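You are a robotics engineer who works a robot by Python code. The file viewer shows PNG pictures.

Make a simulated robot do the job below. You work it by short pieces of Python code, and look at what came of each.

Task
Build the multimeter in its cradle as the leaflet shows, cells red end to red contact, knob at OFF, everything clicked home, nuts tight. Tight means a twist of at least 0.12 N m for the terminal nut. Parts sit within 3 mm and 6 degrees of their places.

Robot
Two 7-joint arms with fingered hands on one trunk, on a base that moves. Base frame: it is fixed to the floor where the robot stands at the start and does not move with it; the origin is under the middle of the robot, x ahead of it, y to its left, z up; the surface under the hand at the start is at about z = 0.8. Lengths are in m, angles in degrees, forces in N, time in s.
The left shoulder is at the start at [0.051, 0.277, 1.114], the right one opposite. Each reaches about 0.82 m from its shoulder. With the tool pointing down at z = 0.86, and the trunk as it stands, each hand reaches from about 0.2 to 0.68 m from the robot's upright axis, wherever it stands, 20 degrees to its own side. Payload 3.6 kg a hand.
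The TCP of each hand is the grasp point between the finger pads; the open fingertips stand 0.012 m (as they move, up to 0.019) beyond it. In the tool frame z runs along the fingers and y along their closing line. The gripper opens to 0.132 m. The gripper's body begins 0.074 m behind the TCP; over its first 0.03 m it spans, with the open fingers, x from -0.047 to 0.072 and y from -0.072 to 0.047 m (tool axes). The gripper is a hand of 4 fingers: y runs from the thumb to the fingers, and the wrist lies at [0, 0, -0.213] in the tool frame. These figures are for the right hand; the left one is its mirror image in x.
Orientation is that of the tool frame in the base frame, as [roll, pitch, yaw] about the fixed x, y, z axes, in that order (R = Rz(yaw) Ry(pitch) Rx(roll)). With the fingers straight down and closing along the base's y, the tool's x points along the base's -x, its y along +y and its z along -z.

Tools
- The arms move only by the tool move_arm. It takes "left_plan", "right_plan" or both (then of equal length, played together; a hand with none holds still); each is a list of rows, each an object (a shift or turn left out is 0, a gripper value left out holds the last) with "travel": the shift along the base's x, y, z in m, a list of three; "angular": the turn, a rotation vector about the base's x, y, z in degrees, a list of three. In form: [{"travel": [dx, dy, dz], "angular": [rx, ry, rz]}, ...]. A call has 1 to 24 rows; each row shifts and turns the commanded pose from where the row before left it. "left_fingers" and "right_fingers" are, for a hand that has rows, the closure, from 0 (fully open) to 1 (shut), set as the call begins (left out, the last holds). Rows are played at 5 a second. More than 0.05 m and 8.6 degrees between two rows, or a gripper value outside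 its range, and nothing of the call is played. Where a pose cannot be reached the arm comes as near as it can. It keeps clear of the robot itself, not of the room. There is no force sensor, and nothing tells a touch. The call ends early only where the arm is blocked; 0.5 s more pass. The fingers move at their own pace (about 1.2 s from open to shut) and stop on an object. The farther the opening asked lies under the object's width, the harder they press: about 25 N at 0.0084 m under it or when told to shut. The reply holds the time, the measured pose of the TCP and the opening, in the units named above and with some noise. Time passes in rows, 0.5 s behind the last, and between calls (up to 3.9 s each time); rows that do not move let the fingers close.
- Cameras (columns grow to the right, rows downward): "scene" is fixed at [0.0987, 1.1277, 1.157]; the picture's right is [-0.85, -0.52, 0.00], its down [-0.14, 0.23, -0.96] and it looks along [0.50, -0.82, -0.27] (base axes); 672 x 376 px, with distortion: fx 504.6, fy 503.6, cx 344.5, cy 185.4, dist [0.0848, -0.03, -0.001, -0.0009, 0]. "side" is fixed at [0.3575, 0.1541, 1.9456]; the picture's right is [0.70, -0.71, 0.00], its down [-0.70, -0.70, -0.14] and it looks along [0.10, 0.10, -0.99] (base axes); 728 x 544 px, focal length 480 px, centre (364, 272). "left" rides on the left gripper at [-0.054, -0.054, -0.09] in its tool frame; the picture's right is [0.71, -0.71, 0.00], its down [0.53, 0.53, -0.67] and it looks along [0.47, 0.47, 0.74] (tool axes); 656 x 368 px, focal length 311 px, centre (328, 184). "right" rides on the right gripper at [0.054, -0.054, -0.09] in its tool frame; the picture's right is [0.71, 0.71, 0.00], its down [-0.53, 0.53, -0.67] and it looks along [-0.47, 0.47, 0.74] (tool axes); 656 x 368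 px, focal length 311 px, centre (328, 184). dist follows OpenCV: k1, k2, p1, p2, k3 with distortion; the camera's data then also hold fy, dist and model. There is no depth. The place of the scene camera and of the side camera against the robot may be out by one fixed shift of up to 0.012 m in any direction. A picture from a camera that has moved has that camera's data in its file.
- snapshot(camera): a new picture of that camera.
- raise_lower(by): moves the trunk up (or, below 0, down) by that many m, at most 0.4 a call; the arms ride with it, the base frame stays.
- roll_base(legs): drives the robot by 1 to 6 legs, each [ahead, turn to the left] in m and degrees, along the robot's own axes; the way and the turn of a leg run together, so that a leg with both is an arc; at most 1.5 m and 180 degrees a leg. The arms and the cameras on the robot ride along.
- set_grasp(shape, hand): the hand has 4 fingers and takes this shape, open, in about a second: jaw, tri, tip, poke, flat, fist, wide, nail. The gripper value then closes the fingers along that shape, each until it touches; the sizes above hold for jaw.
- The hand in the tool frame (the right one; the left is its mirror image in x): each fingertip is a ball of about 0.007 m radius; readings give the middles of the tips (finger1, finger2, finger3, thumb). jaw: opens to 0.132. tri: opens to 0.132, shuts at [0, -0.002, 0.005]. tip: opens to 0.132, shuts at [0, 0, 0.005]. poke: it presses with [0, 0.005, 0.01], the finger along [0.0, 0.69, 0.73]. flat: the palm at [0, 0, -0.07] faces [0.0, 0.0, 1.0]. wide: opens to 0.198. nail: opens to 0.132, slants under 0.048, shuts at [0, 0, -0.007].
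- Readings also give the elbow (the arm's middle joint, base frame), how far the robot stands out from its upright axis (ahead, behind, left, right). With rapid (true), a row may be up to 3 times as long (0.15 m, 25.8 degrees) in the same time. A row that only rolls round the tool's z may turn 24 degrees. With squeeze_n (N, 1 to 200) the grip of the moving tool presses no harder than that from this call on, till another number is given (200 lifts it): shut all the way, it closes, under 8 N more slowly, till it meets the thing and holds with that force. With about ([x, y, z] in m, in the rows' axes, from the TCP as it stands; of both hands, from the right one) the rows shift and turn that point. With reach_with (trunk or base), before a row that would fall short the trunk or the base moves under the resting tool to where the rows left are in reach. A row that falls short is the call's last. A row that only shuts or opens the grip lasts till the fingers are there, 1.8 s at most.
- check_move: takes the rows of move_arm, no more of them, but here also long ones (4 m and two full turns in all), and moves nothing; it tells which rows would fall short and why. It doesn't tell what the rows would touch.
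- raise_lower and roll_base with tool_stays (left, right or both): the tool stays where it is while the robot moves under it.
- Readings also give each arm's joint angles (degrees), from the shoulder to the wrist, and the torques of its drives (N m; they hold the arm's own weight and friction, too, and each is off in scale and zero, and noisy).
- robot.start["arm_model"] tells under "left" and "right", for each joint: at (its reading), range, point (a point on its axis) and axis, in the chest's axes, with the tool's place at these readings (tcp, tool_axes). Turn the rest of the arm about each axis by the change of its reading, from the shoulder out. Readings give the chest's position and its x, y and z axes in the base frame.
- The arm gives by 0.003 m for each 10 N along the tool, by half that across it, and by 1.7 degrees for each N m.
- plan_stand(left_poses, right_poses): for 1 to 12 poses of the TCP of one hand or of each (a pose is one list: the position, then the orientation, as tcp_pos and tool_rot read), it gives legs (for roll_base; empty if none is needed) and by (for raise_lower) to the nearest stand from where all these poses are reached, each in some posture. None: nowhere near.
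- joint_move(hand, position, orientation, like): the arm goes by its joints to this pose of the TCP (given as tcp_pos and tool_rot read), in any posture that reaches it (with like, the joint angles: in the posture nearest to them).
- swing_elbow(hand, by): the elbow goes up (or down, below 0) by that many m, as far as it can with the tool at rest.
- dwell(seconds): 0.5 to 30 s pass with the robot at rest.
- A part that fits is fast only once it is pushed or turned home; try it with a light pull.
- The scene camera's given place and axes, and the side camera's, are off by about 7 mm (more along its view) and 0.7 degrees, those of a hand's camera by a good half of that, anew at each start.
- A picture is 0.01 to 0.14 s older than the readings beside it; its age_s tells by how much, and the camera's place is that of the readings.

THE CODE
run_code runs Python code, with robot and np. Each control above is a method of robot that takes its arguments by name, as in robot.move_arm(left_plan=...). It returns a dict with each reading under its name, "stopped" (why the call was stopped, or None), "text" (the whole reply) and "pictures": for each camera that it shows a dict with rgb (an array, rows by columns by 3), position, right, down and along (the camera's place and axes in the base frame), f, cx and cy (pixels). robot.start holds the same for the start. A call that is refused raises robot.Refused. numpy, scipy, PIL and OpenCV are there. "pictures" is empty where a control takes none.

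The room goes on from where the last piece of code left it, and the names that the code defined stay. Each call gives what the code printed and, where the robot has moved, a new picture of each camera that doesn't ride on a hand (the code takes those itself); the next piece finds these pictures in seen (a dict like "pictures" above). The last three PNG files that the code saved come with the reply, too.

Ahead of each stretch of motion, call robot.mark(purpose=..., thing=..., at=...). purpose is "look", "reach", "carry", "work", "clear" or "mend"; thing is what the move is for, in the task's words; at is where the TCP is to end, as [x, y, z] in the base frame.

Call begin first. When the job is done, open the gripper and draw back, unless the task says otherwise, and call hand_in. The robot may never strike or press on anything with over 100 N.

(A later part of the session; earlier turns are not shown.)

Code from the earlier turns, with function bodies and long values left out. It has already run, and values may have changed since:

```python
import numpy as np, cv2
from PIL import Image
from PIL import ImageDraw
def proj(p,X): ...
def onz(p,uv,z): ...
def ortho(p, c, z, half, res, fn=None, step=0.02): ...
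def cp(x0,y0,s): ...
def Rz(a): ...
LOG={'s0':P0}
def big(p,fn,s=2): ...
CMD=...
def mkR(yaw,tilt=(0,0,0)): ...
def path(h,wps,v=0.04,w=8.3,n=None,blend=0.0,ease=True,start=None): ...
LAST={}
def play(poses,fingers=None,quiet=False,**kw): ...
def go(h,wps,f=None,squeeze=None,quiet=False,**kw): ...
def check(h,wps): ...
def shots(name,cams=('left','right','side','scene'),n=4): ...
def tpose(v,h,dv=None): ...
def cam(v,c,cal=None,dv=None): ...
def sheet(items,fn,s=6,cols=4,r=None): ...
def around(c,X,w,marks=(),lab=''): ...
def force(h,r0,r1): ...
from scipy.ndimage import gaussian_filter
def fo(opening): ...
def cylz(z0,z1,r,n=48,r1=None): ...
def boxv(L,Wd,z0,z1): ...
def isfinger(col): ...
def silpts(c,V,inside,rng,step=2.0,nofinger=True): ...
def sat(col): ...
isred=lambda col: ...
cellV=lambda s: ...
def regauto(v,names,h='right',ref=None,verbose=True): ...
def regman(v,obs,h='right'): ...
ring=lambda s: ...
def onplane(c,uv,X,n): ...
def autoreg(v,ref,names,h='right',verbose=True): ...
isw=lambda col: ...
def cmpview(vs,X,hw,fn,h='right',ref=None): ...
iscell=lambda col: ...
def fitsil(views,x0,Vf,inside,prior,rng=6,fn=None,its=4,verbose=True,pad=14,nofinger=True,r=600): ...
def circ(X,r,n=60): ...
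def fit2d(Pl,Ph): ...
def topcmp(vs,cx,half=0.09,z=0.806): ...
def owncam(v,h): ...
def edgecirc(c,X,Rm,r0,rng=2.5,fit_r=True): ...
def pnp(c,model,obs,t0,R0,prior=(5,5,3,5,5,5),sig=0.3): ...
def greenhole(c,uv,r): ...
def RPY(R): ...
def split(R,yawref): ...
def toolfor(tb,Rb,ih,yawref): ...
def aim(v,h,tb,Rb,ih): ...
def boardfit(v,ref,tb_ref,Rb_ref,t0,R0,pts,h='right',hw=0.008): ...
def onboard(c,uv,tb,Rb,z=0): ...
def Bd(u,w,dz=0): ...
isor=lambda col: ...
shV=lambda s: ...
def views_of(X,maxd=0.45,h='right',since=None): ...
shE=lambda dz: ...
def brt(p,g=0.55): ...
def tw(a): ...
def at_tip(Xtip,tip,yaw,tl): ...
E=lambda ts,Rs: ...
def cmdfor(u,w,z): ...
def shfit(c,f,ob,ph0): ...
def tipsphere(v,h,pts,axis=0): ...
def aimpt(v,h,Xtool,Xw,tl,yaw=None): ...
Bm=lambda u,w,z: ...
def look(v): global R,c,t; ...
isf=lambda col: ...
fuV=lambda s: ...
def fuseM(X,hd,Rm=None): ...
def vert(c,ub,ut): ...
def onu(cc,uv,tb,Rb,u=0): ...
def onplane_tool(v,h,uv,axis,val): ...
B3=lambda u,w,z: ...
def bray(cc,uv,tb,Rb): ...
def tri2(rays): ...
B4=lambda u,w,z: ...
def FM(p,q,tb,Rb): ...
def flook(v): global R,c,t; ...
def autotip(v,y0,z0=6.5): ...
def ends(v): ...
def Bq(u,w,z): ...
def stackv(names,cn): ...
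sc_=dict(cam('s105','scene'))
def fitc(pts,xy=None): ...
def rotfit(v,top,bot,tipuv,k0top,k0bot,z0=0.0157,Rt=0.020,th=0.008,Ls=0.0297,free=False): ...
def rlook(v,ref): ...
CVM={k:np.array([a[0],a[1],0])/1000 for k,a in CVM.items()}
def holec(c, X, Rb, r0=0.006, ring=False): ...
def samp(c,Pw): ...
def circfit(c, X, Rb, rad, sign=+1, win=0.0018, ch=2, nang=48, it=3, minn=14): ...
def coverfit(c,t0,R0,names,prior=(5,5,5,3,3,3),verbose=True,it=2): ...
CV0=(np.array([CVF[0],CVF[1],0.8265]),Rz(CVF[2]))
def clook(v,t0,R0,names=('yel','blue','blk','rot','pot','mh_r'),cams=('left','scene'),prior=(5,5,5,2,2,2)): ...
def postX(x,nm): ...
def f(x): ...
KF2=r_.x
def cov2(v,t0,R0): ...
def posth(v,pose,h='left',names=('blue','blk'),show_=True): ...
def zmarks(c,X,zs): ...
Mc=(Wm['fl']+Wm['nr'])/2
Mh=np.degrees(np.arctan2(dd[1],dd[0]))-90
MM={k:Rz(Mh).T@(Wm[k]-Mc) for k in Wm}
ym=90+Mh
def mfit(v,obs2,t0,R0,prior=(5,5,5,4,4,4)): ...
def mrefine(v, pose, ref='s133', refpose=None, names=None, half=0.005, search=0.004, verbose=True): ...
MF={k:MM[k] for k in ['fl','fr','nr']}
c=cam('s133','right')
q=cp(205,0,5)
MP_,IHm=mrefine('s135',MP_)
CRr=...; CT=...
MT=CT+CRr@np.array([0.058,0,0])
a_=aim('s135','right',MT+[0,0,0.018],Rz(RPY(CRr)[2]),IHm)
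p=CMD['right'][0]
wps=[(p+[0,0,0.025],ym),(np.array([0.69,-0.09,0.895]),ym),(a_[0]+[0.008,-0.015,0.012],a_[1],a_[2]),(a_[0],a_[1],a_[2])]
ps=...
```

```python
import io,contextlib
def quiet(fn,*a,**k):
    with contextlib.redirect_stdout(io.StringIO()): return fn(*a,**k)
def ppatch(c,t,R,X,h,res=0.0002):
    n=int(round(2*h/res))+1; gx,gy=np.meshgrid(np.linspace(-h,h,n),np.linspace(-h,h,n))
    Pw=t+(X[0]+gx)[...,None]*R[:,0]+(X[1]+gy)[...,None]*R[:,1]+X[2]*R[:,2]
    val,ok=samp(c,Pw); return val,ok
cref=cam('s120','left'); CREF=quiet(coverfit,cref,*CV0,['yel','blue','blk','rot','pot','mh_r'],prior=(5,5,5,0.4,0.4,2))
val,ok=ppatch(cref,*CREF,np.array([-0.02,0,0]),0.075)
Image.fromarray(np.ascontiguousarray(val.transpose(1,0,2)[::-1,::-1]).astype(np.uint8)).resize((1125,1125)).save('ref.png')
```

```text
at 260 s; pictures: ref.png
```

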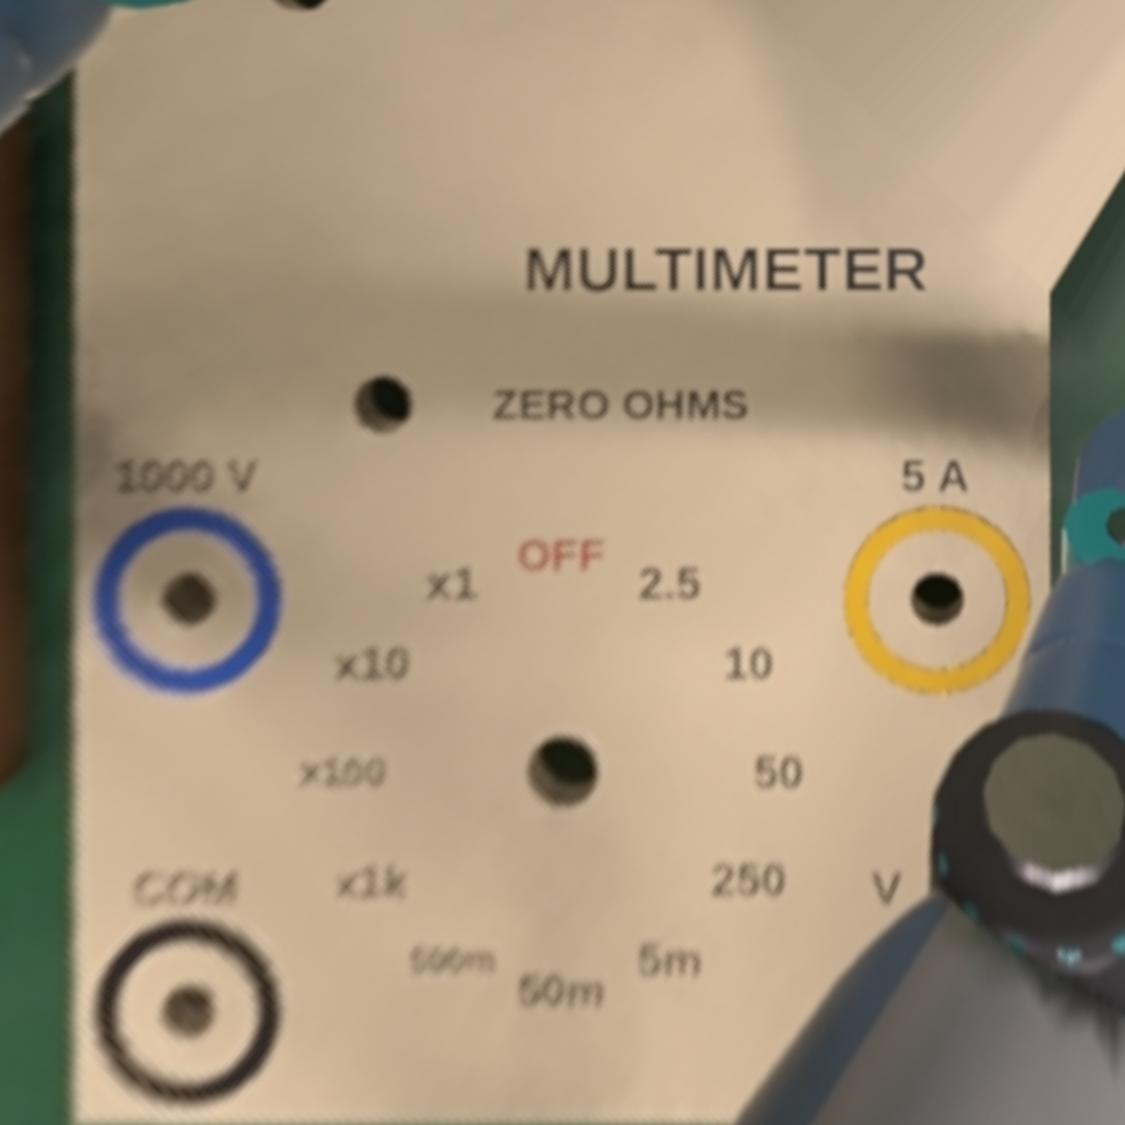

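```python
CFt={k:np.array([-20+(562.5-y)/7.5,(562.5-x)/7.5,0])/1000 for k,(x,y) in {'MU':(555,270),'LTI':(665,270),'ME':(770,270),'ER':(885,270),'ZE':(525,405),'RO':(580,405),'OH':(655,405),'MS':(718,405),'5A':(935,474),'1000':(160,474),'0V':(225,474),'OFF':(561,556),'x1':(452,585),'2.5':(670,585),'x10':(373,664),'10':(749,664),'x100':(343,773),'50':(779,773),'x1k':(371,883),'250':(748,881),'500m':(453,961),'5m':(670,961),'50m':(562,992),'COM':(186,885)}.items()}
CTPL={k:gaussian_filter(ppatch(cref,*CREF,X,0.004)[0][...,1],1.0).astype(np.float32) for k,X in CFt.items()}
def covtrack(c,pose,search=0.004,rings=('blue','yel','blk','red'),prior=(4,4,4,0.35,0.35,1.0),verbose=True,thr=0.75,skip=()):
    t0,R0=pose; tb,Rb=pose; res=0.0002
    for it in range(3):
        obs={};mod={}
        for k,X in CFt.items():
            if k in skip: continue
            b,ok=ppatch(c,tb,Rb,X,0.004+search); s_=int(round(search/res))
            if not ok[s_:-s_,s_:-s_].all(): continue
            b=gaussian_filter(b[...,1],1.5).astype(np.float32)
            m=cv2.matchTemplate(b,CTPL[k],cv2.TM_CCOEFF_NORMED); j,i=np.unravel_index(m.argmax(),m.shape)
            if m.max()<thr or min(i,j)==0 or max(i,j)==m.shape[0]-1: continue
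            di=0.5*(m[j,i-1]-m[j,i+1])/(m[j,i-1]-2*m[j,i]+m[j,i+1]); dj=0.5*(m[j-1,i]-m[j+1,i])/(m[j-1,i]-2*m[j,i]+m[j+1,i])
            obs[k]=proj(c,tb+Rb@(X+np.array([(i+di-s_)*res,(j+dj-s_)*res,0]))); mod[k]=X
        if it>0:
            for n_ in rings:
                ch={'blue':0,'yel':2,'blk':1,'red':1}[n_]; X=tb+Rb@CVM[n_]
                if (X-c['position'])@c['along']<0.02: continue
                o=circfit(c,X,Rb,0.0124,+1,ch=ch,win=0.0012,minn=24)
                if o and o[2]<0.15 and abs(o[1]-0.0124)<0.0005: obs[n_]=proj(c,o[0]); mod[n_]=CVM[n_]
        if len(obs)<2: print('covtrack: too few',list(obs)); return tb,Rb
        for rep_ in range(2):
            tb,Rb=quiet(pnp,c,mod,obs,t0,R0,prior=prior)
            e={k:np.linalg.norm(proj(c,tb+Rb@mod[k])-obs[k]) for k in obs}
            bad=[k for k in e if e[k]>max(1.2,3*np.median(list(e.values())))]
            if not bad or len(obs)-len(bad)<2: break
            for k in bad: obs.pop(k); mod.pop(k)
        search=0.0016
    if verbose: print('cover feats',list(obs),'rms',round(float(np.sqrt(np.mean([e[k]**2 for k in obs]))),2),'d',np.round((tb-t0)*1000,2),RPY(Rb))
    return tb,Rb
CP0=(CT.copy(),CRr.copy())
def meterrel(v,ih):
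    c=cam(v,'right'); t,R=tpose(v,'right')
    cv=covtrack(c,CP0)
    mp,ih=mrefine(v,(t+R@ih[0],R@ih[1]),verbose=False)
    rel=cv[1].T@(mp[0]-cv[0]); Rr_=cv[1].T@mp[1]
    print('meter in cover',np.round(rel*1000,2),RPY(Rr_))
    for s_ in (1,-1):
        print('  peg',np.round((rel+Rr_@np.array([0,s_*0.035,-0.022])-[0.058,s_*0.035,0])*1000,2))
    return cv,mp,ih
cv,mp,IHm=meterrel('s136',IHm)
# cross-check with the left camera and the overhead one
cl_=cam('s136','left')
q=cp(240,230,6)
print([np.round(proj(cl_,cv[0]+cv[1]@CVM[k])-uv,1) for k,uv in {'mh_r':q(795,474),'blue':q(266,451),'yel':q(361,705)}.items()])
print([np.round(proj(cl_,mp[0]+mp[1]@MM[k])-uv,1) for k,uv in {'nl':q(642,606),'fl':q(1003,607)}.items()])
```

```text
cover feats ['MU', 'ZE', 'RO', 'OH', 'MS', '2.5', '10', 'yel'] rms 0.2 d [-0.01 -0.04  0.36] [ 0.01 -0.07  5.69]
meter [0.52   0.2361 0.8811] [ 0.15 -2.25  5.84] in tool [-0.22 -3.89  5.07] [ 0.24  3.18 89.42]
meter in cover [58.23  1.54 30.03] [ 0.14 -2.18  0.15]
  peg [0.98 1.6  8.13]
  peg [1.16 1.6  7.96]
[array([-0.4,  0.8]), array([-0.3,  0.5]), array([-0.6, -0.4])]
[array([-0.9,  0.8]), array([-0.4,  0.8])]
at 260 s; pictures: none, as the robot has not moved
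```

```python
a_=aim('s136','right',cv[0]+cv[1]@np.array([0.058,0,0.0255]),cv[1],IHm); print(a_)
go('right',[(a_[0],a_[1],a_[2])],n=3)
shots('s137')
cv,mp,IHm=meterrel('s137',IHm)
sheet([(cam('s137','left'),(240,230,440,368),[],'left')],'b.png',s=6,cols=1)
```

```text
(array([0.5232, 0.2346, 0.8817]), np.float64(95.32565589488229), (np.float64(-0.29084617761542453), np.float64(3.1196962701959743)))
t 261.3 right cmd [0.5232 0.2346 0.8817] 95.3 read-cmd mm [-1.4  0.9 -0.2] rot [-177.0, 0.2, 95.3] open 0.0795 q [76.4, 30.8, -70.8, 91.7, 82.7, -89.3, 85.3]
cover feats ['MU', 'ZE', 'RO', 'OH', 'MS', '2.5', '10', 'yel'] rms 0.19 d [-1.1   0.74  0.22] [ 0.04 -0.11  5.78]
meter [0.5174 0.2344 0.8764] [ 0.08 -0.01  5.82] in tool [-0.21 -3.9   5.04] [ 0.26  3.05 89.45]
meter in cover [56.53 -0.81 25.52] [0.03 0.1  0.04]
  peg [-1.53 -0.8   3.54]
  peg [-1.49 -0.8   3.5 ]
at 261 s; pictures: scene, side, b.png
```

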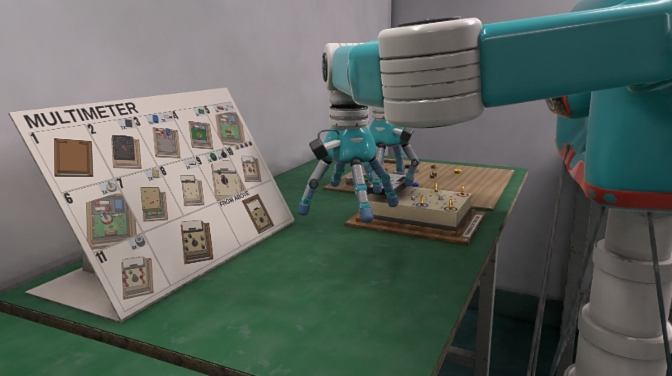

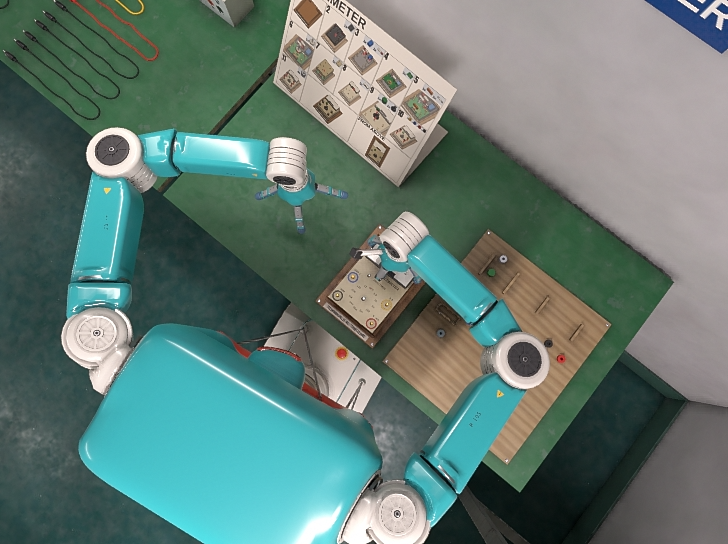

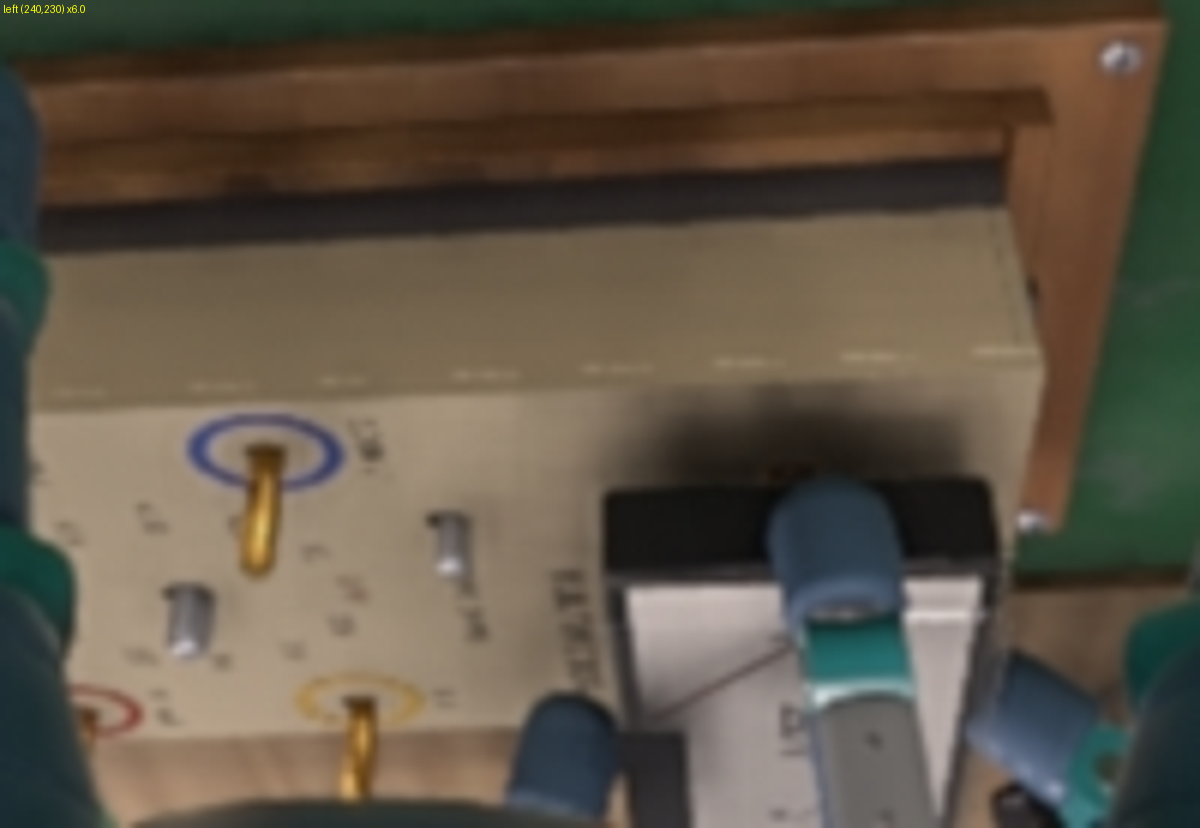

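```python
r0=LAST['r']
pm=a_[0]+cv[1]@np.array([0.0008,0.0002,-0.0025])
go('right',[(pm,a_[1],a_[2])],n=2)
shots('s138',('right','left'))
cv,mp,IHm=meterrel('s138',IHm)
print('F',force('right',r0,LAST['r'])[:2])
```

```text
t 262.1 right cmd [0.524  0.2349 0.8792] 95.3 read-cmd mm [-1.2 -0.8 -1. ] rot [-177.0, 0.2, 95.3] open 0.0795 q [76.2, 30.7, -71.0, 91.4, 82.5, -89.1, 85.1]
cover feats ['MU', 'ZE', 'RO', 'OH', 'MS', '2.5', '10', 'yel'] rms 0.18 d [-0.5  -0.29  0.1 ] [ 0.   -0.1   5.73]
meter [0.5189 0.2332 0.8736] [ 0.06 -0.03  5.76] in tool [-0.21 -3.9   5.05] [ 0.25  3.07 89.45]
meter in cover [57.4  -1.09 22.85] [0.06 0.08 0.02]
  peg [-0.64 -1.07  0.89]
  peg [-0.61 -1.07  0.81]
F (np.float64(0.6), array([-0.1, -1.5,  1.4]))
at 262 s; pictures: scene, side
```

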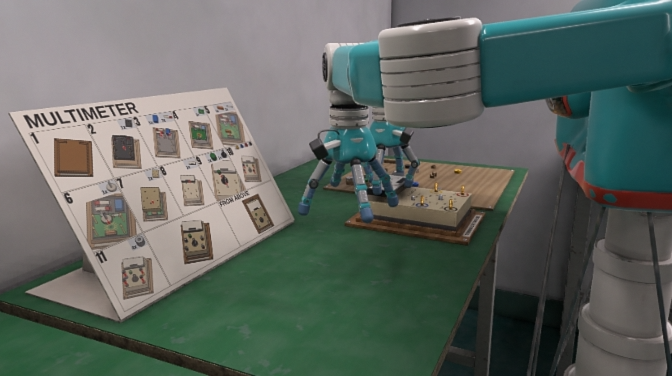

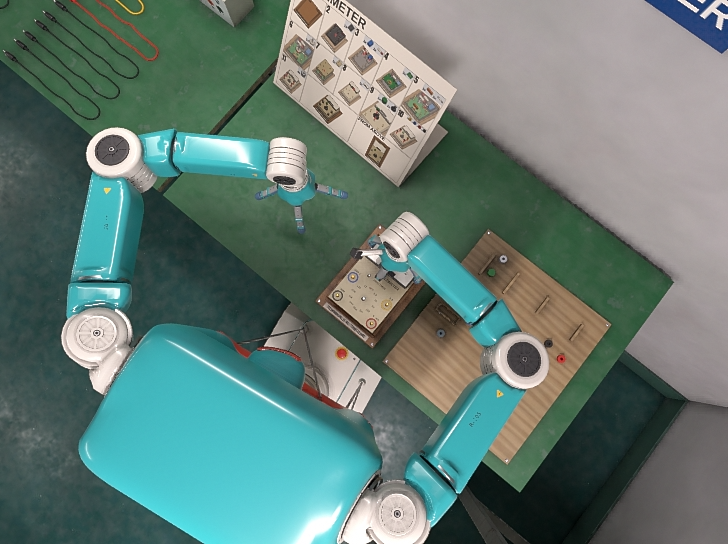

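```python
r0=LAST['r']; R00=r0
pm1=pm+cv[1]@np.array([0.0005,0.0008,-0.0005]); pm=pm1+[0,0,-0.0035]
go('right',[(pm1,a_[1],a_[2])],n=1,quiet=True) if False else None
ps=path('right',[(pm1,a_[1],a_[2])],n=1); ps+=path('right',[(pm,a_[1],a_[2])],n=3,start=ps[-1])
play({'right':ps})
shots('s139',('right','left'))
cv,mp,IHm=meterrel('s139',IHm)
print('F',force('right',r0,LAST['r'])[:2])
```

```text
t 263.0 right cmd [0.5244 0.2357 0.8752] 95.3 read-cmd mm [-0.4 -2.1 -0.4] rot [-177.0, 0.2, 95.3] open 0.0795 q [75.9, 30.5, -71.1, 91.0, 82.2, -88.8, 84.8]
cover feats ['ZE', 'RO', 'OH', 'MS', '2.5', '10', 'yel'] rms 0.05 d [-0.42 -0.16 -0.53] [-0.05 -0.05  5.77]
meter [0.5197 0.2337 0.8713] [0.04 0.62 5.83] in tool [-0.2  -3.9   4.52] [ 0.17  2.29 89.45]
meter in cover [58.16 -0.77 21.2 ] [0.09 0.67 0.07]
  peg [-0.14 -0.74 -0.75]
  peg [-0.06 -0.74 -0.86]
F (np.float64(5.9), array([0.2, 1.3, 5.2]))
at 263 s; pictures: scene, side
```

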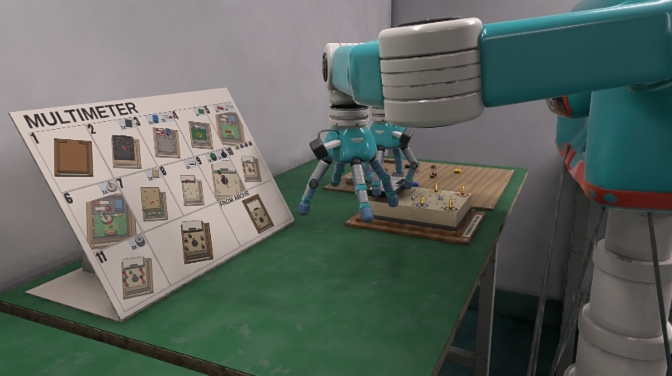

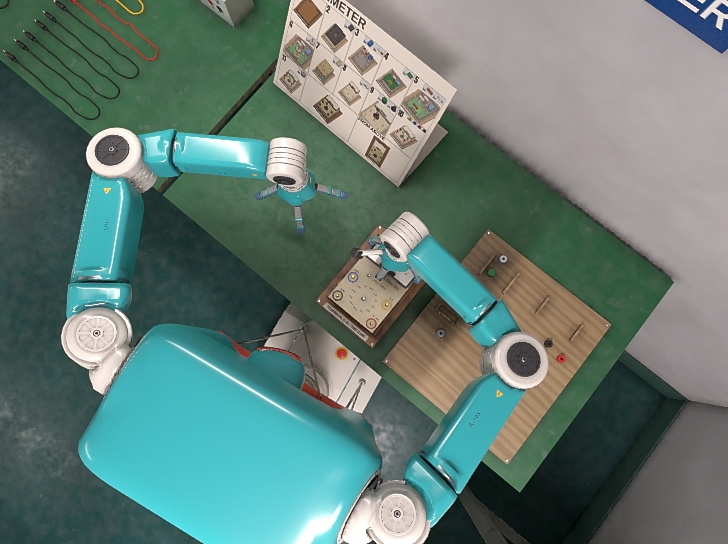

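```python
pm=pm+cv[1]@np.array([0.0,0.0011,0.0])
go('right',[(pm,a_[1],a_[2])],n=2)
shots('s140',('right','left'))
cv,mp,IHm=meterrel('s140',IHm)
print('F',force('right',R00,LAST['r'])[:2])
sheet([(cam('s140','left'),(240,230,440,368),[],'left')],'b.png',s=6,cols=1)
```

```text
t 263.4 right cmd [0.5243 0.2368 0.8752] 95.3 read-cmd mm [-0.4 -2.8 -0.7] rot [-177.0, 0.3, 95.3] open 0.0795 q [76.0, 30.4, -71.1, 90.8, 82.2, -88.9, 84.8]
cover feats ['ZE', 'RO', 'OH', 'MS', '2.5', '10', 'yel'] rms 0.08 d [-0.51 -0.13 -0.61] [-0.13 -0.01  5.73]
meter [0.5196 0.234  0.8711] [-0.09  0.62  5.87] in tool [-0.31 -3.88  4.44] [ 0.14  2.29 89.41]
meter in cover [58.19 -0.55 21.09] [0.04 0.63 0.14]
  peg [-0.14 -0.53 -0.89]
  peg [ 0.04 -0.53 -0.93]
F (np.float64(4.3), array([0.2, 0. , 4.3]))
at 263 s; pictures: scene, side, b.png
```

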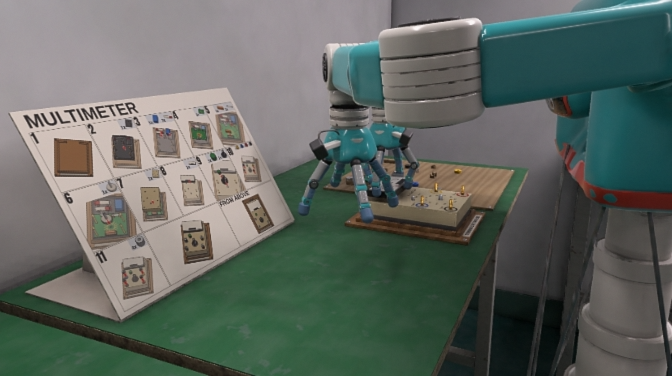

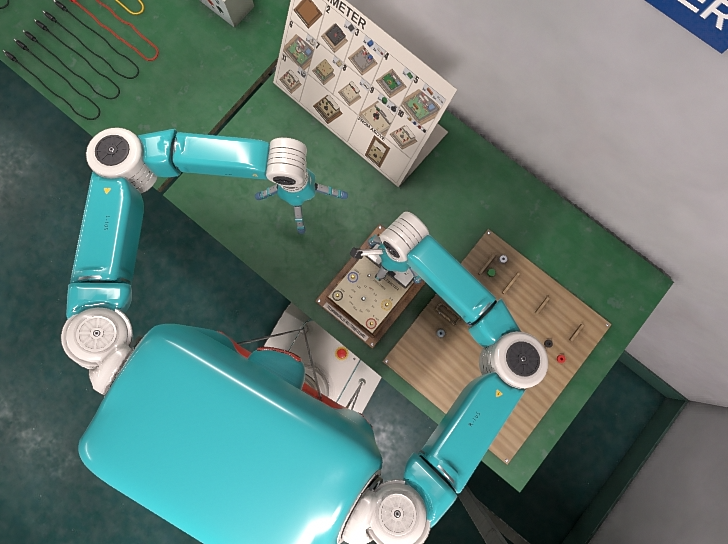

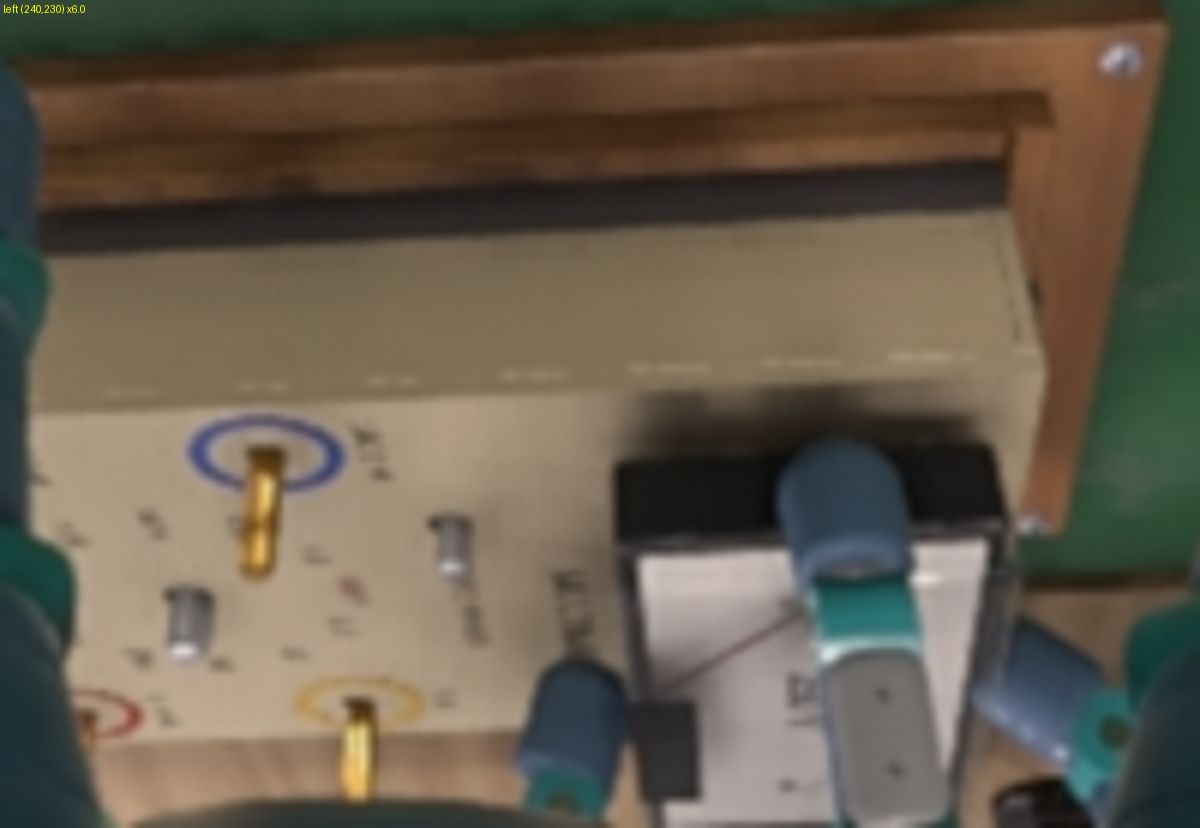

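```python
XL=np.array([0.69,0.42,0.83])
out=[]
for vn in LOG:
    for cn in ('left','right'):
        if cn in LOG[vn]:
            try:
                c=cam(vn,cn); uv=proj(c,XL); dz=(XL-c['position'])@c['along']
                if dz>0 and 0<uv[0]<656 and 0<uv[1]<368: out.append((round(float(np.linalg.norm(c['position']-XL)),3),vn,cn,np.round(uv)))
            except Exception as e: pass
out.sort(key=lambda a:a[0]); print(out[:40])
sel=[o for o in out if o[1] in ('s1','s2','s3','s4','s119','s134','s120','s11','s10')]
sheet([around(cam(o[1],o[2]),XL,60,lab=o[1]+o[2]) for o in sel],'a.png',s=4,cols=3)
sheet([around(cam(vn,'scene'),np.array([0.52,0.265,0.86]),24,lab=vn) for vn in ['s136','s137','s140'] if 'scene' in LOG[vn]],'b.png',s=14,cols=2)
```

```text
[(0.281, 's122', 'left', array([506., 351.])), (0.282, 's121', 'left', array([506., 350.])), (0.288, 's120', 'left', array([494., 324.])), (0.288, 's123', 'left', array([494., 324.])), (0.288, 's124', 'left', array([494., 324.])), (0.306, 's134', 'left', array([642., 180.])), (0.306, 's136', 'left', array([642., 179.])), (0.306, 's137', 'left', array([642., 179.])), (0.306, 's138', 'left', array([642., 179.])), (0.306, 's140', 'left', array([643., 179.])), (0.307, 's139', 'left', array([642., 179.])), (0.338, 's54', 'right', array([630., 221.])), (0.36, 's59', 'right', array([644., 277.])), (0.366, 's58', 'right', array([630., 262.])), (0.368, 's62', 'right', array([632., 259.])), (0.379, 's23', 'right', array([331., 366.])), (0.379, 's24', 'left', array([524., 211.])), (0.379, 's39', 'left', array([525., 211.])), (0.379, 's43', 'left', array([524., 210.])), (0.379, 's44', 'left', array([524., 210.])), (0.379, 's46', 'left', array([524., 210.])), (0.379, 's48', 'left', array([525., 210.])), (0.379, 's49', 'left', array([524.,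 210.])), (0.379, 's57', 'left', array([525., 210.])), (0.379, 's58', 'left', array([525., 211.])), (0.379, 's59', 'left', array([524., 210.])), (0.379, 's60', 'left', array([525., 210.])), (0.379, 's62', 'left', array([525., 210.])), (0.379, 's66', 'left', array([525., 210.])), (0.379, 's85', 'left', array([524., 211.])), (0.379, 's89', 'left', array([524., 211.])), (0.379, 's92b', 'left', array([524., 211.])), (0.379, 's94', 'left', array([524., 211.])), (0.379, 's99', 'left', array([525., 210.])), (0.379, 's105', 'left', array([524., 211.])), (0.379, 's108', 'left', array([525., 211.])), (0.379, 's113', 'left', array([525., 211.])), (0.38, 's11', 'left', array([524., 210.])), (0.38, 's15', 'left', array([524., 210.])), (0.38, 's16', 'left', array([525., 210.]))]
at 263 s; pictures: a.png, b.png
```

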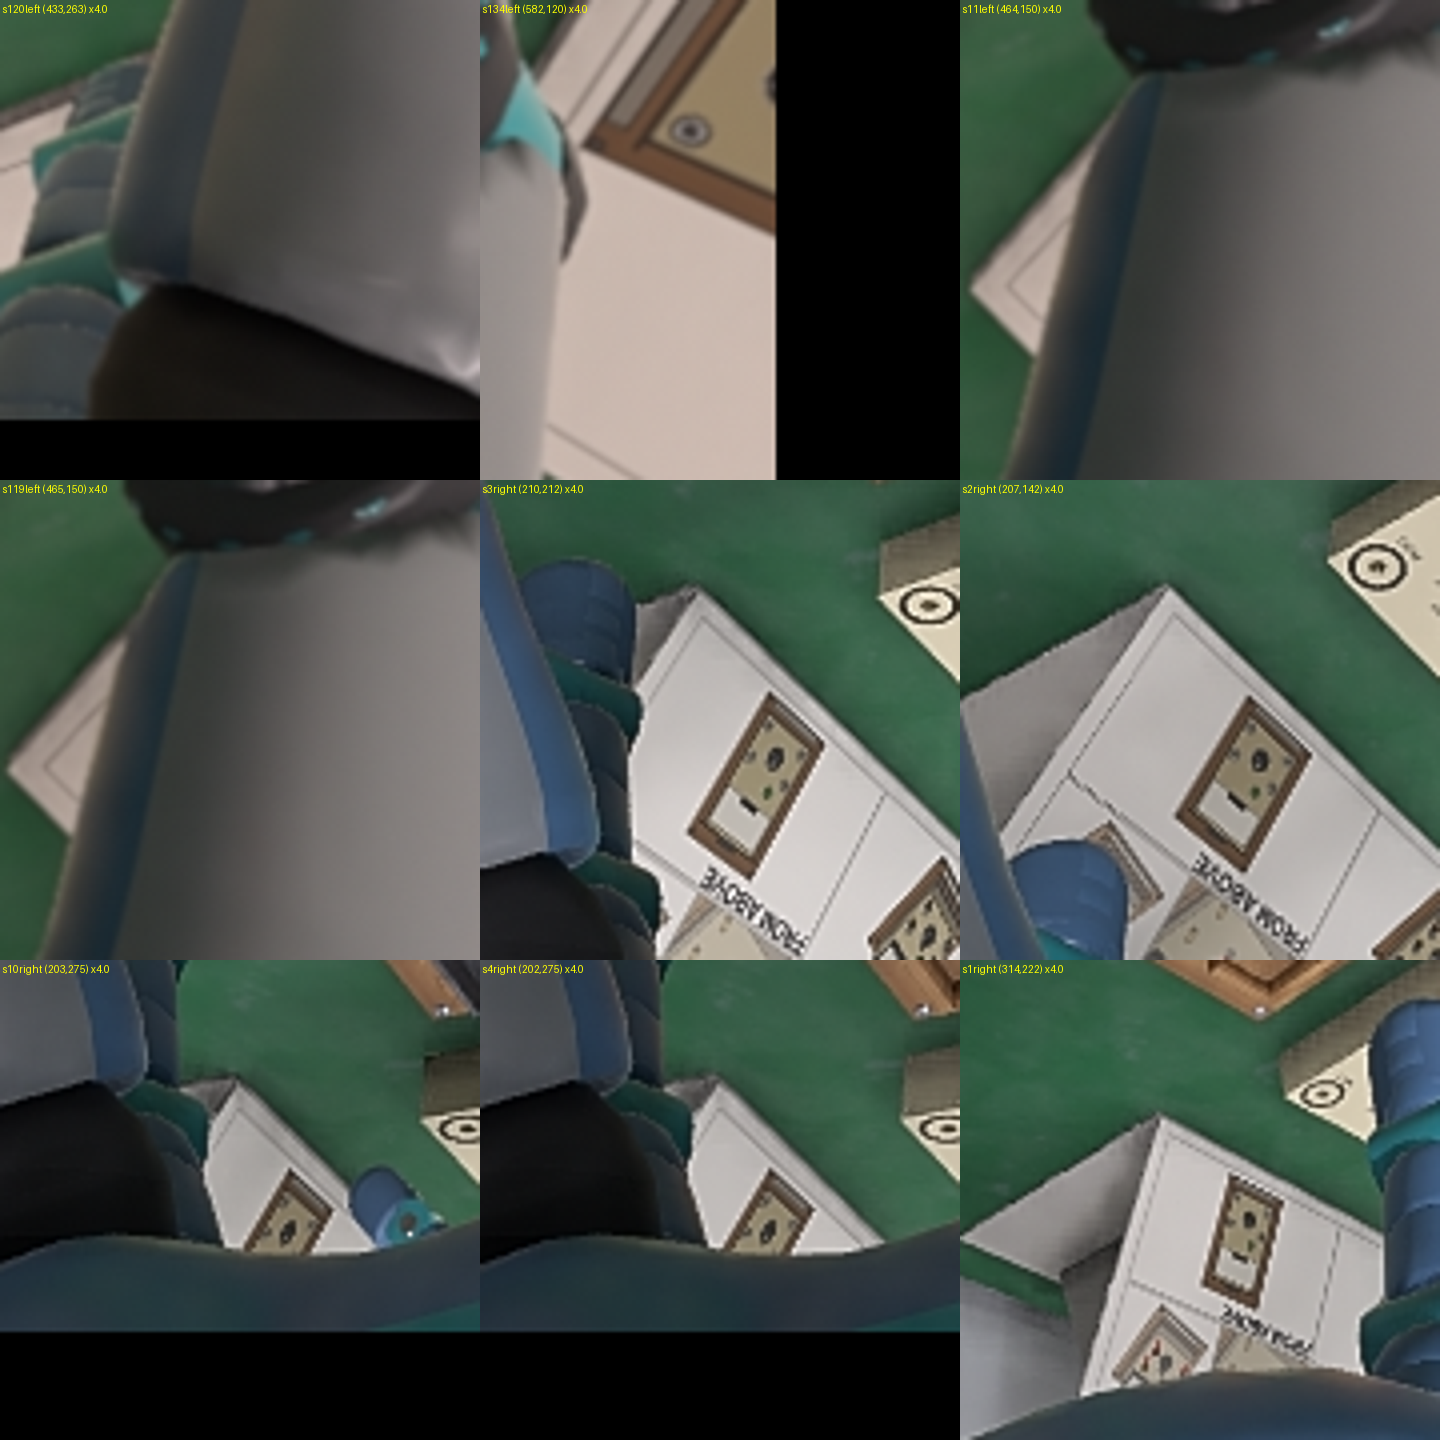

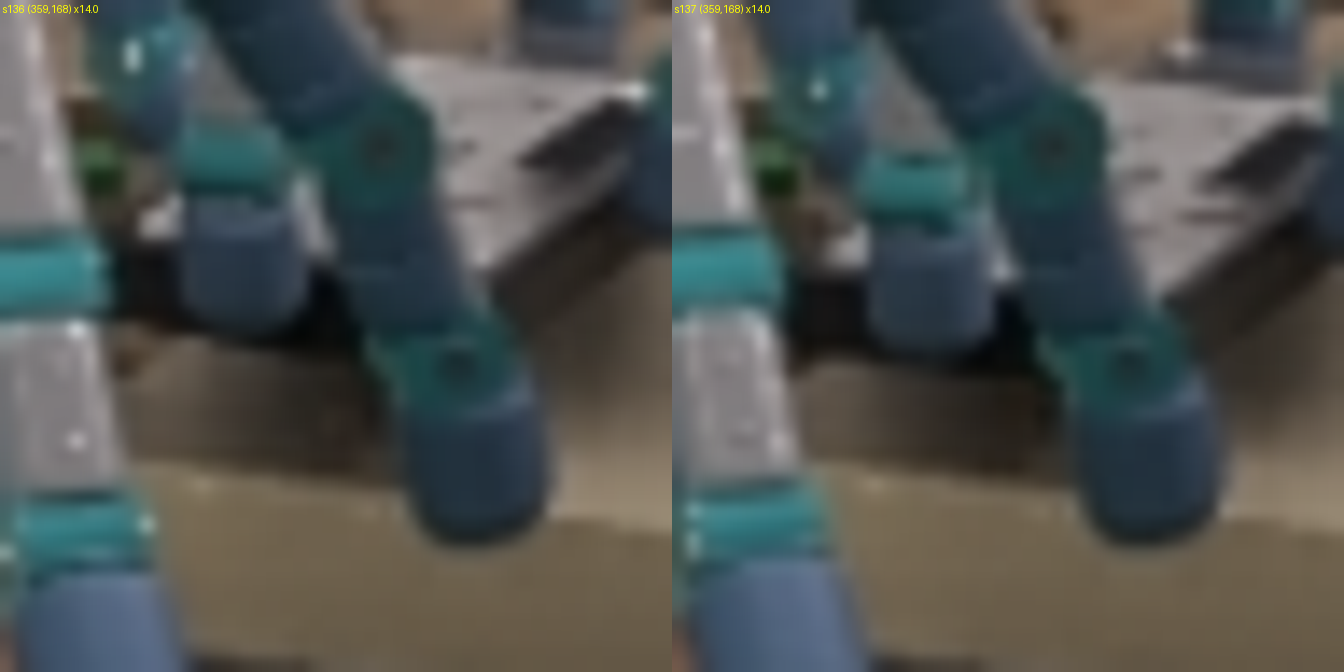

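```python
def rect_top(img,pts,fn=None):
    # pts: nr,nl,fl,fr cradle corners in px
    cw=np.array([[0.349,0.128],[0.332,0.302],[0.572,0.326],[0.589,0.154]])
    uw=(cw-CT[:2])@CRr[:2,:2]*1000
    dst=np.c_[400-uw[:,1]*3.2,450-uw[:,0]*3.2].astype(np.float32)
    H=cv2.getPerspectiveTransform(np.array(pts,np.float32),dst)
    return cv2.warpPerspective(img,H,(800,900),flags=cv2.INTER_CUBIC),uw
q=cp(210,212,4); A3,uw=rect_top(LOG['s3']['right']['rgb'],[q(768-480,690-480),q(826-480,745-480),q(753-480,882-480),q(686-480,831-480)])
q=cp(207,142,4); A2,_=rect_top(LOG['s2']['right']['rgb'],[q(1249-960,694-480),q(1312-960,755-480),q(1245-960,872-480),q(1173-960,812-480)])
q=cp(165,150,8); A1,_=rect_top(sc_['rgb'],[q(873,603),q(755,672),q(617,405),q(744,350)])
print(uw)
def grid(A):
    im=Image.fromarray(A); d=ImageDraw.Draw(im)
    for u_,w_ in [(1,24),(-48,0),(-25,50),(-25,-50),(-80,50),(-80,-50),(58,35),(58,-35)]:
        x,y=400-w_*3.2,450-u_*3.2; d.line([x-5,y,x+5,y],fill=(255,0,255)); d.line([x,y-5,x,y+5],fill=(255,0,255))
    d.rectangle([400-59*3.2,450-86*3.2,400+59*3.2,450-30*3.2],outline=(255,0,0)); d.rectangle([400-65*3.2,450-95*3.2,400+65*3.2,450+95*3.2],outline=(0,255,255))
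    d.rectangle([400-21*3.2,450-42*3.2,400+21*3.2,450-31*3.2],outline=(255,255,0))
    return np.array(im)[:,100:700]
Image.fromarray(np.hstack([grid(A3),grid(A2),grid(A1)])).save('top.png')
```

```text
[[-122.7643  -88.9314]
 [-122.1962   85.8962]
 [ 119.0007   85.6615]
 [ 118.6336  -87.1762]]
at 263 s; pictures: top.png
```

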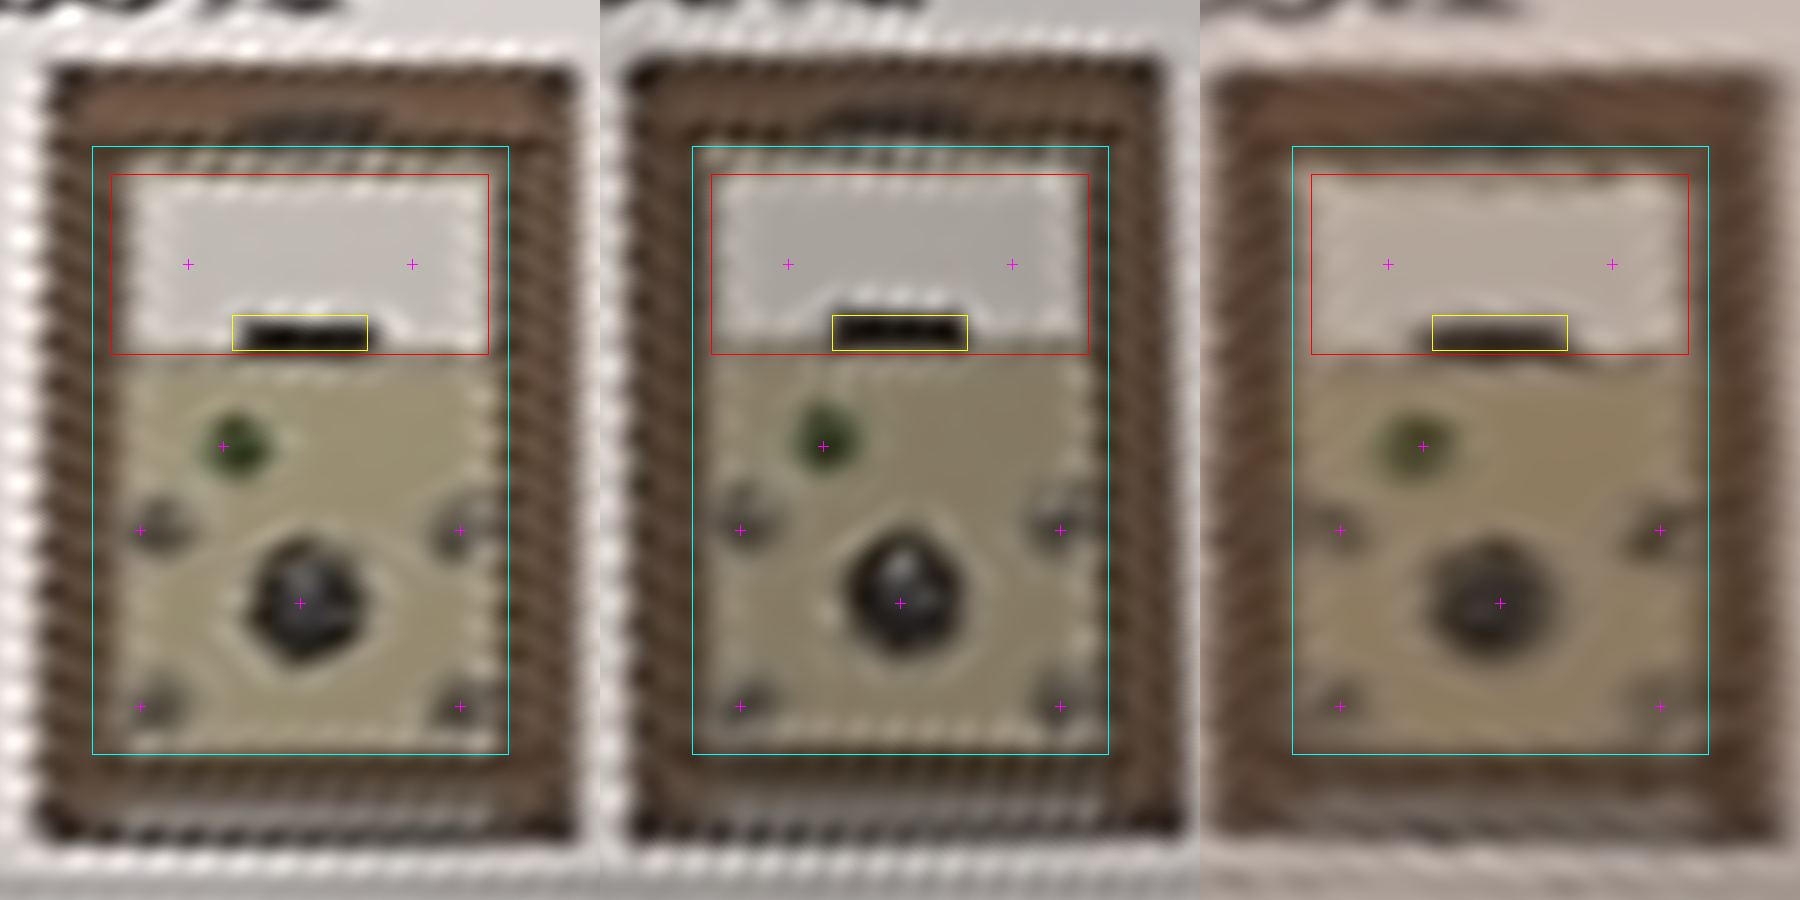

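```python
pm1=pm+cv[1]@np.array([-0.0002,0.0009,0.0003]); pm=pm1+[0,0,-0.0035]
robot.mark(purpose='work',thing='meter (press home)',at=(pm-[0,0,0.009]).tolist())
ps=path('right',[(pm1,a_[1],a_[2])],n=2); ps+=path('right',[(pm,a_[1],a_[2])],n=3,start=ps[-1])
play({'right':ps})
shots('s141',('right','left'))
cv,mp,IHm=meterrel('s141',IHm)
print('F',force('right',R00,LAST['r'])[:2])
sheet([(cam('s141','left'),(240,230,440,368),[],'left')],'b.png',s=6,cols=1)
```

```text
t 264.6 right cmd [0.524  0.2377 0.872 ] 95.3 read-cmd mm [ 0.3 -2.1  2.3] rot [-177.1, 0.3, 95.3] open 0.0794 q [76.0, 30.1, -71.2, 90.5, 82.0, -88.8, 84.7]
cover feats ['ZE', 'RO', 'OH', 'MS', '2.5', '10', 'yel'] rms 0.09 d [-0.65  0.15 -0.1 ] [-0.11  0.02  5.83]
meter [0.5197 0.2348 0.8709] [-0.05  1.3   5.98] in tool [-0.51 -3.86  4.02] [ 0.2   1.59 89.32]
meter in cover [58.47 -0.16 20.42] [0.06 1.29 0.16]
  peg [-0.12 -0.13 -1.53]
  peg [ 0.08 -0.13 -1.61]
F (np.float64(9.1), array([ 0.8, -1.7,  9.6]))
at 265 s; pictures: scene, side, b.png
```

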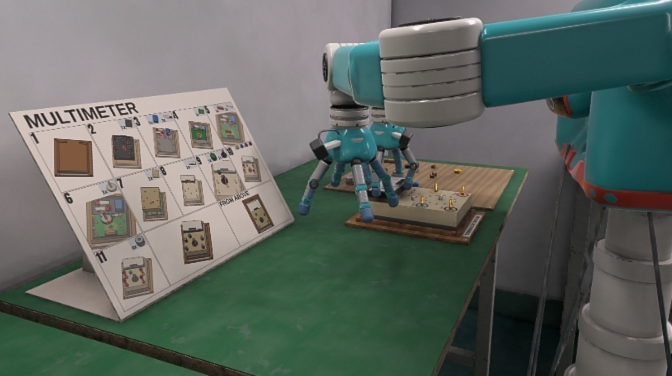

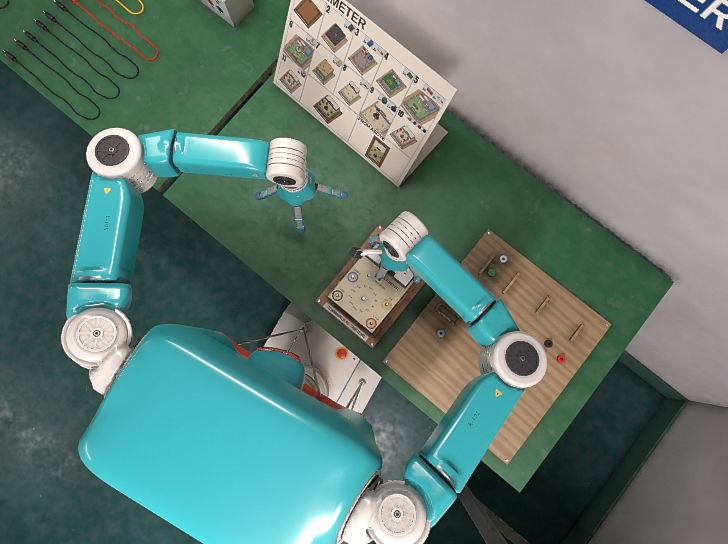

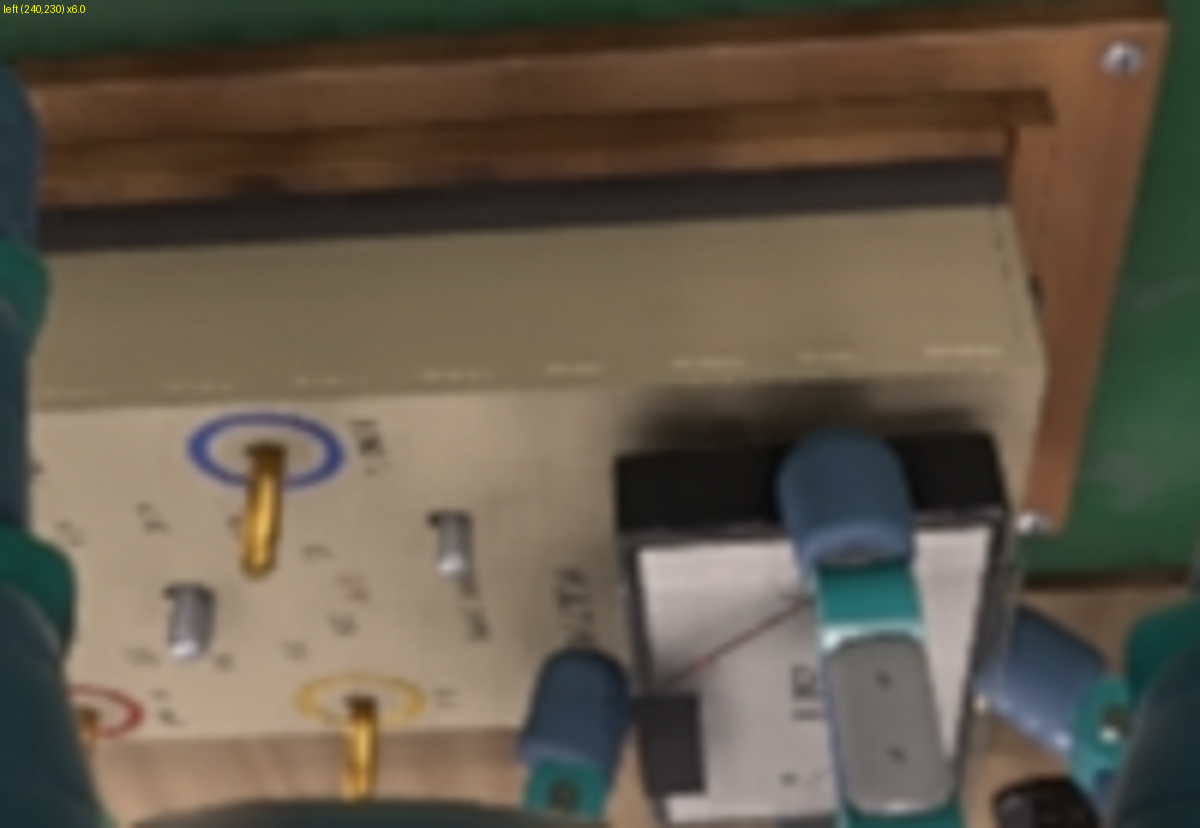

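```python
tl_=(a_[2][0]+0.13,a_[2][1]-1.3)
# keep the pegs (26 mm under the TCP) where they are while tilting
Rold=mkR(a_[1],a_[2]); Rnew=mkR(a_[1],tl_); Xt=IHm[0]+IHm[1]@np.array([0,0,-0.021])
pm=pm+(Rold@Xt-Rnew@Xt)+cv[1]@np.array([0,-0.0006,-0.0042])
go('right',[(pm,a_[1],tl_)],n=4)
shots('s142',('right','left'))
cv,mp,IHm=meterrel('s142',IHm)
print('F',force('right',R00,LAST['r'])[:2])
sheet([(cam('s142','left'),(240,230,440,368),[],'left')],'b.png',s=6,cols=1)
```

```text
Traceback (most recent call last):
  File "code248", line 3, in <module>
    Rold=mkR(a_[1],a_[2]); Rnew=mkR(a_[1],tl_); Xt=IHm[0]+IHm[1]@np.array([0,0,-0.021])
  File "code11", line 9, in mkR
    def mkR(yaw,tilt=(0,0,0)): return Rot.from_rotvec(np.array(tilt,float),degrees=True).as_matrix()@Rd(yaw)
                                      ~~~~~~~~~~~~~~~^^^^^^^^^^^^^^^^^^^^^^^^^^^^^^^^^^^
ValueError: Expected `rot_vec` to have shape (3,) or (N, 3), got (2,)
at 265 s; pictures: none, as the robot has not moved
```

```python
def mk(y,t): return mkR(y,(t[0],t[1],0))
Rold=mk(a_[1],a_[2]); Rnew=mk(a_[1],tl_); Xt=IHm[0]+IHm[1]@np.array([0,0,-0.021])
pm=pm+(Rold@Xt-Rnew@Xt)+cv[1]@np.array([0,-0.0006,-0.0042])
go('right',[(pm,a_[1],tl_)],n=4)
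shots('s142',('right','left'))
cv,mp,IHm=meterrel('s142',IHm)
print('F',force('right',R00,LAST['r'])[:2])
sheet([(cam('s142','left'),(240,230,440,368),[],'left')],'b.png',s=6,cols=1)
```

```text
t 265.7 right cmd [0.5235 0.2371 0.8679] 95.3 read-cmd mm [ 0.4 -1.7  3.6] rot [-178.0, -0.2, 95.4] open 0.0794 q [75.6, 30.5, -71.4, 91.6, 80.8, -88.2, 85.2]
cover feats ['ZE', 'RO', 'OH', 'MS', '2.5', '10', 'yel'] rms 0.06 d [-0.23  0.61 -0.59] [-0.04  0.02  5.86]
meter [0.5203 0.2352 0.8689] [0.49 1.63 6.01] in tool [-0.44 -3.79  3.36] [ 0.21  0.31 89.4 ]
meter in cover [58.59 -0.25 18.92] [0.52 1.61 0.15]
  peg [-0.11 -0.05 -2.75]
  peg [ 0.05 -0.05 -3.39]
F (np.float64(13.9), array([ 1.8,  2.6, 12. ]))
at 266 s; pictures: scene, side, b.png
```

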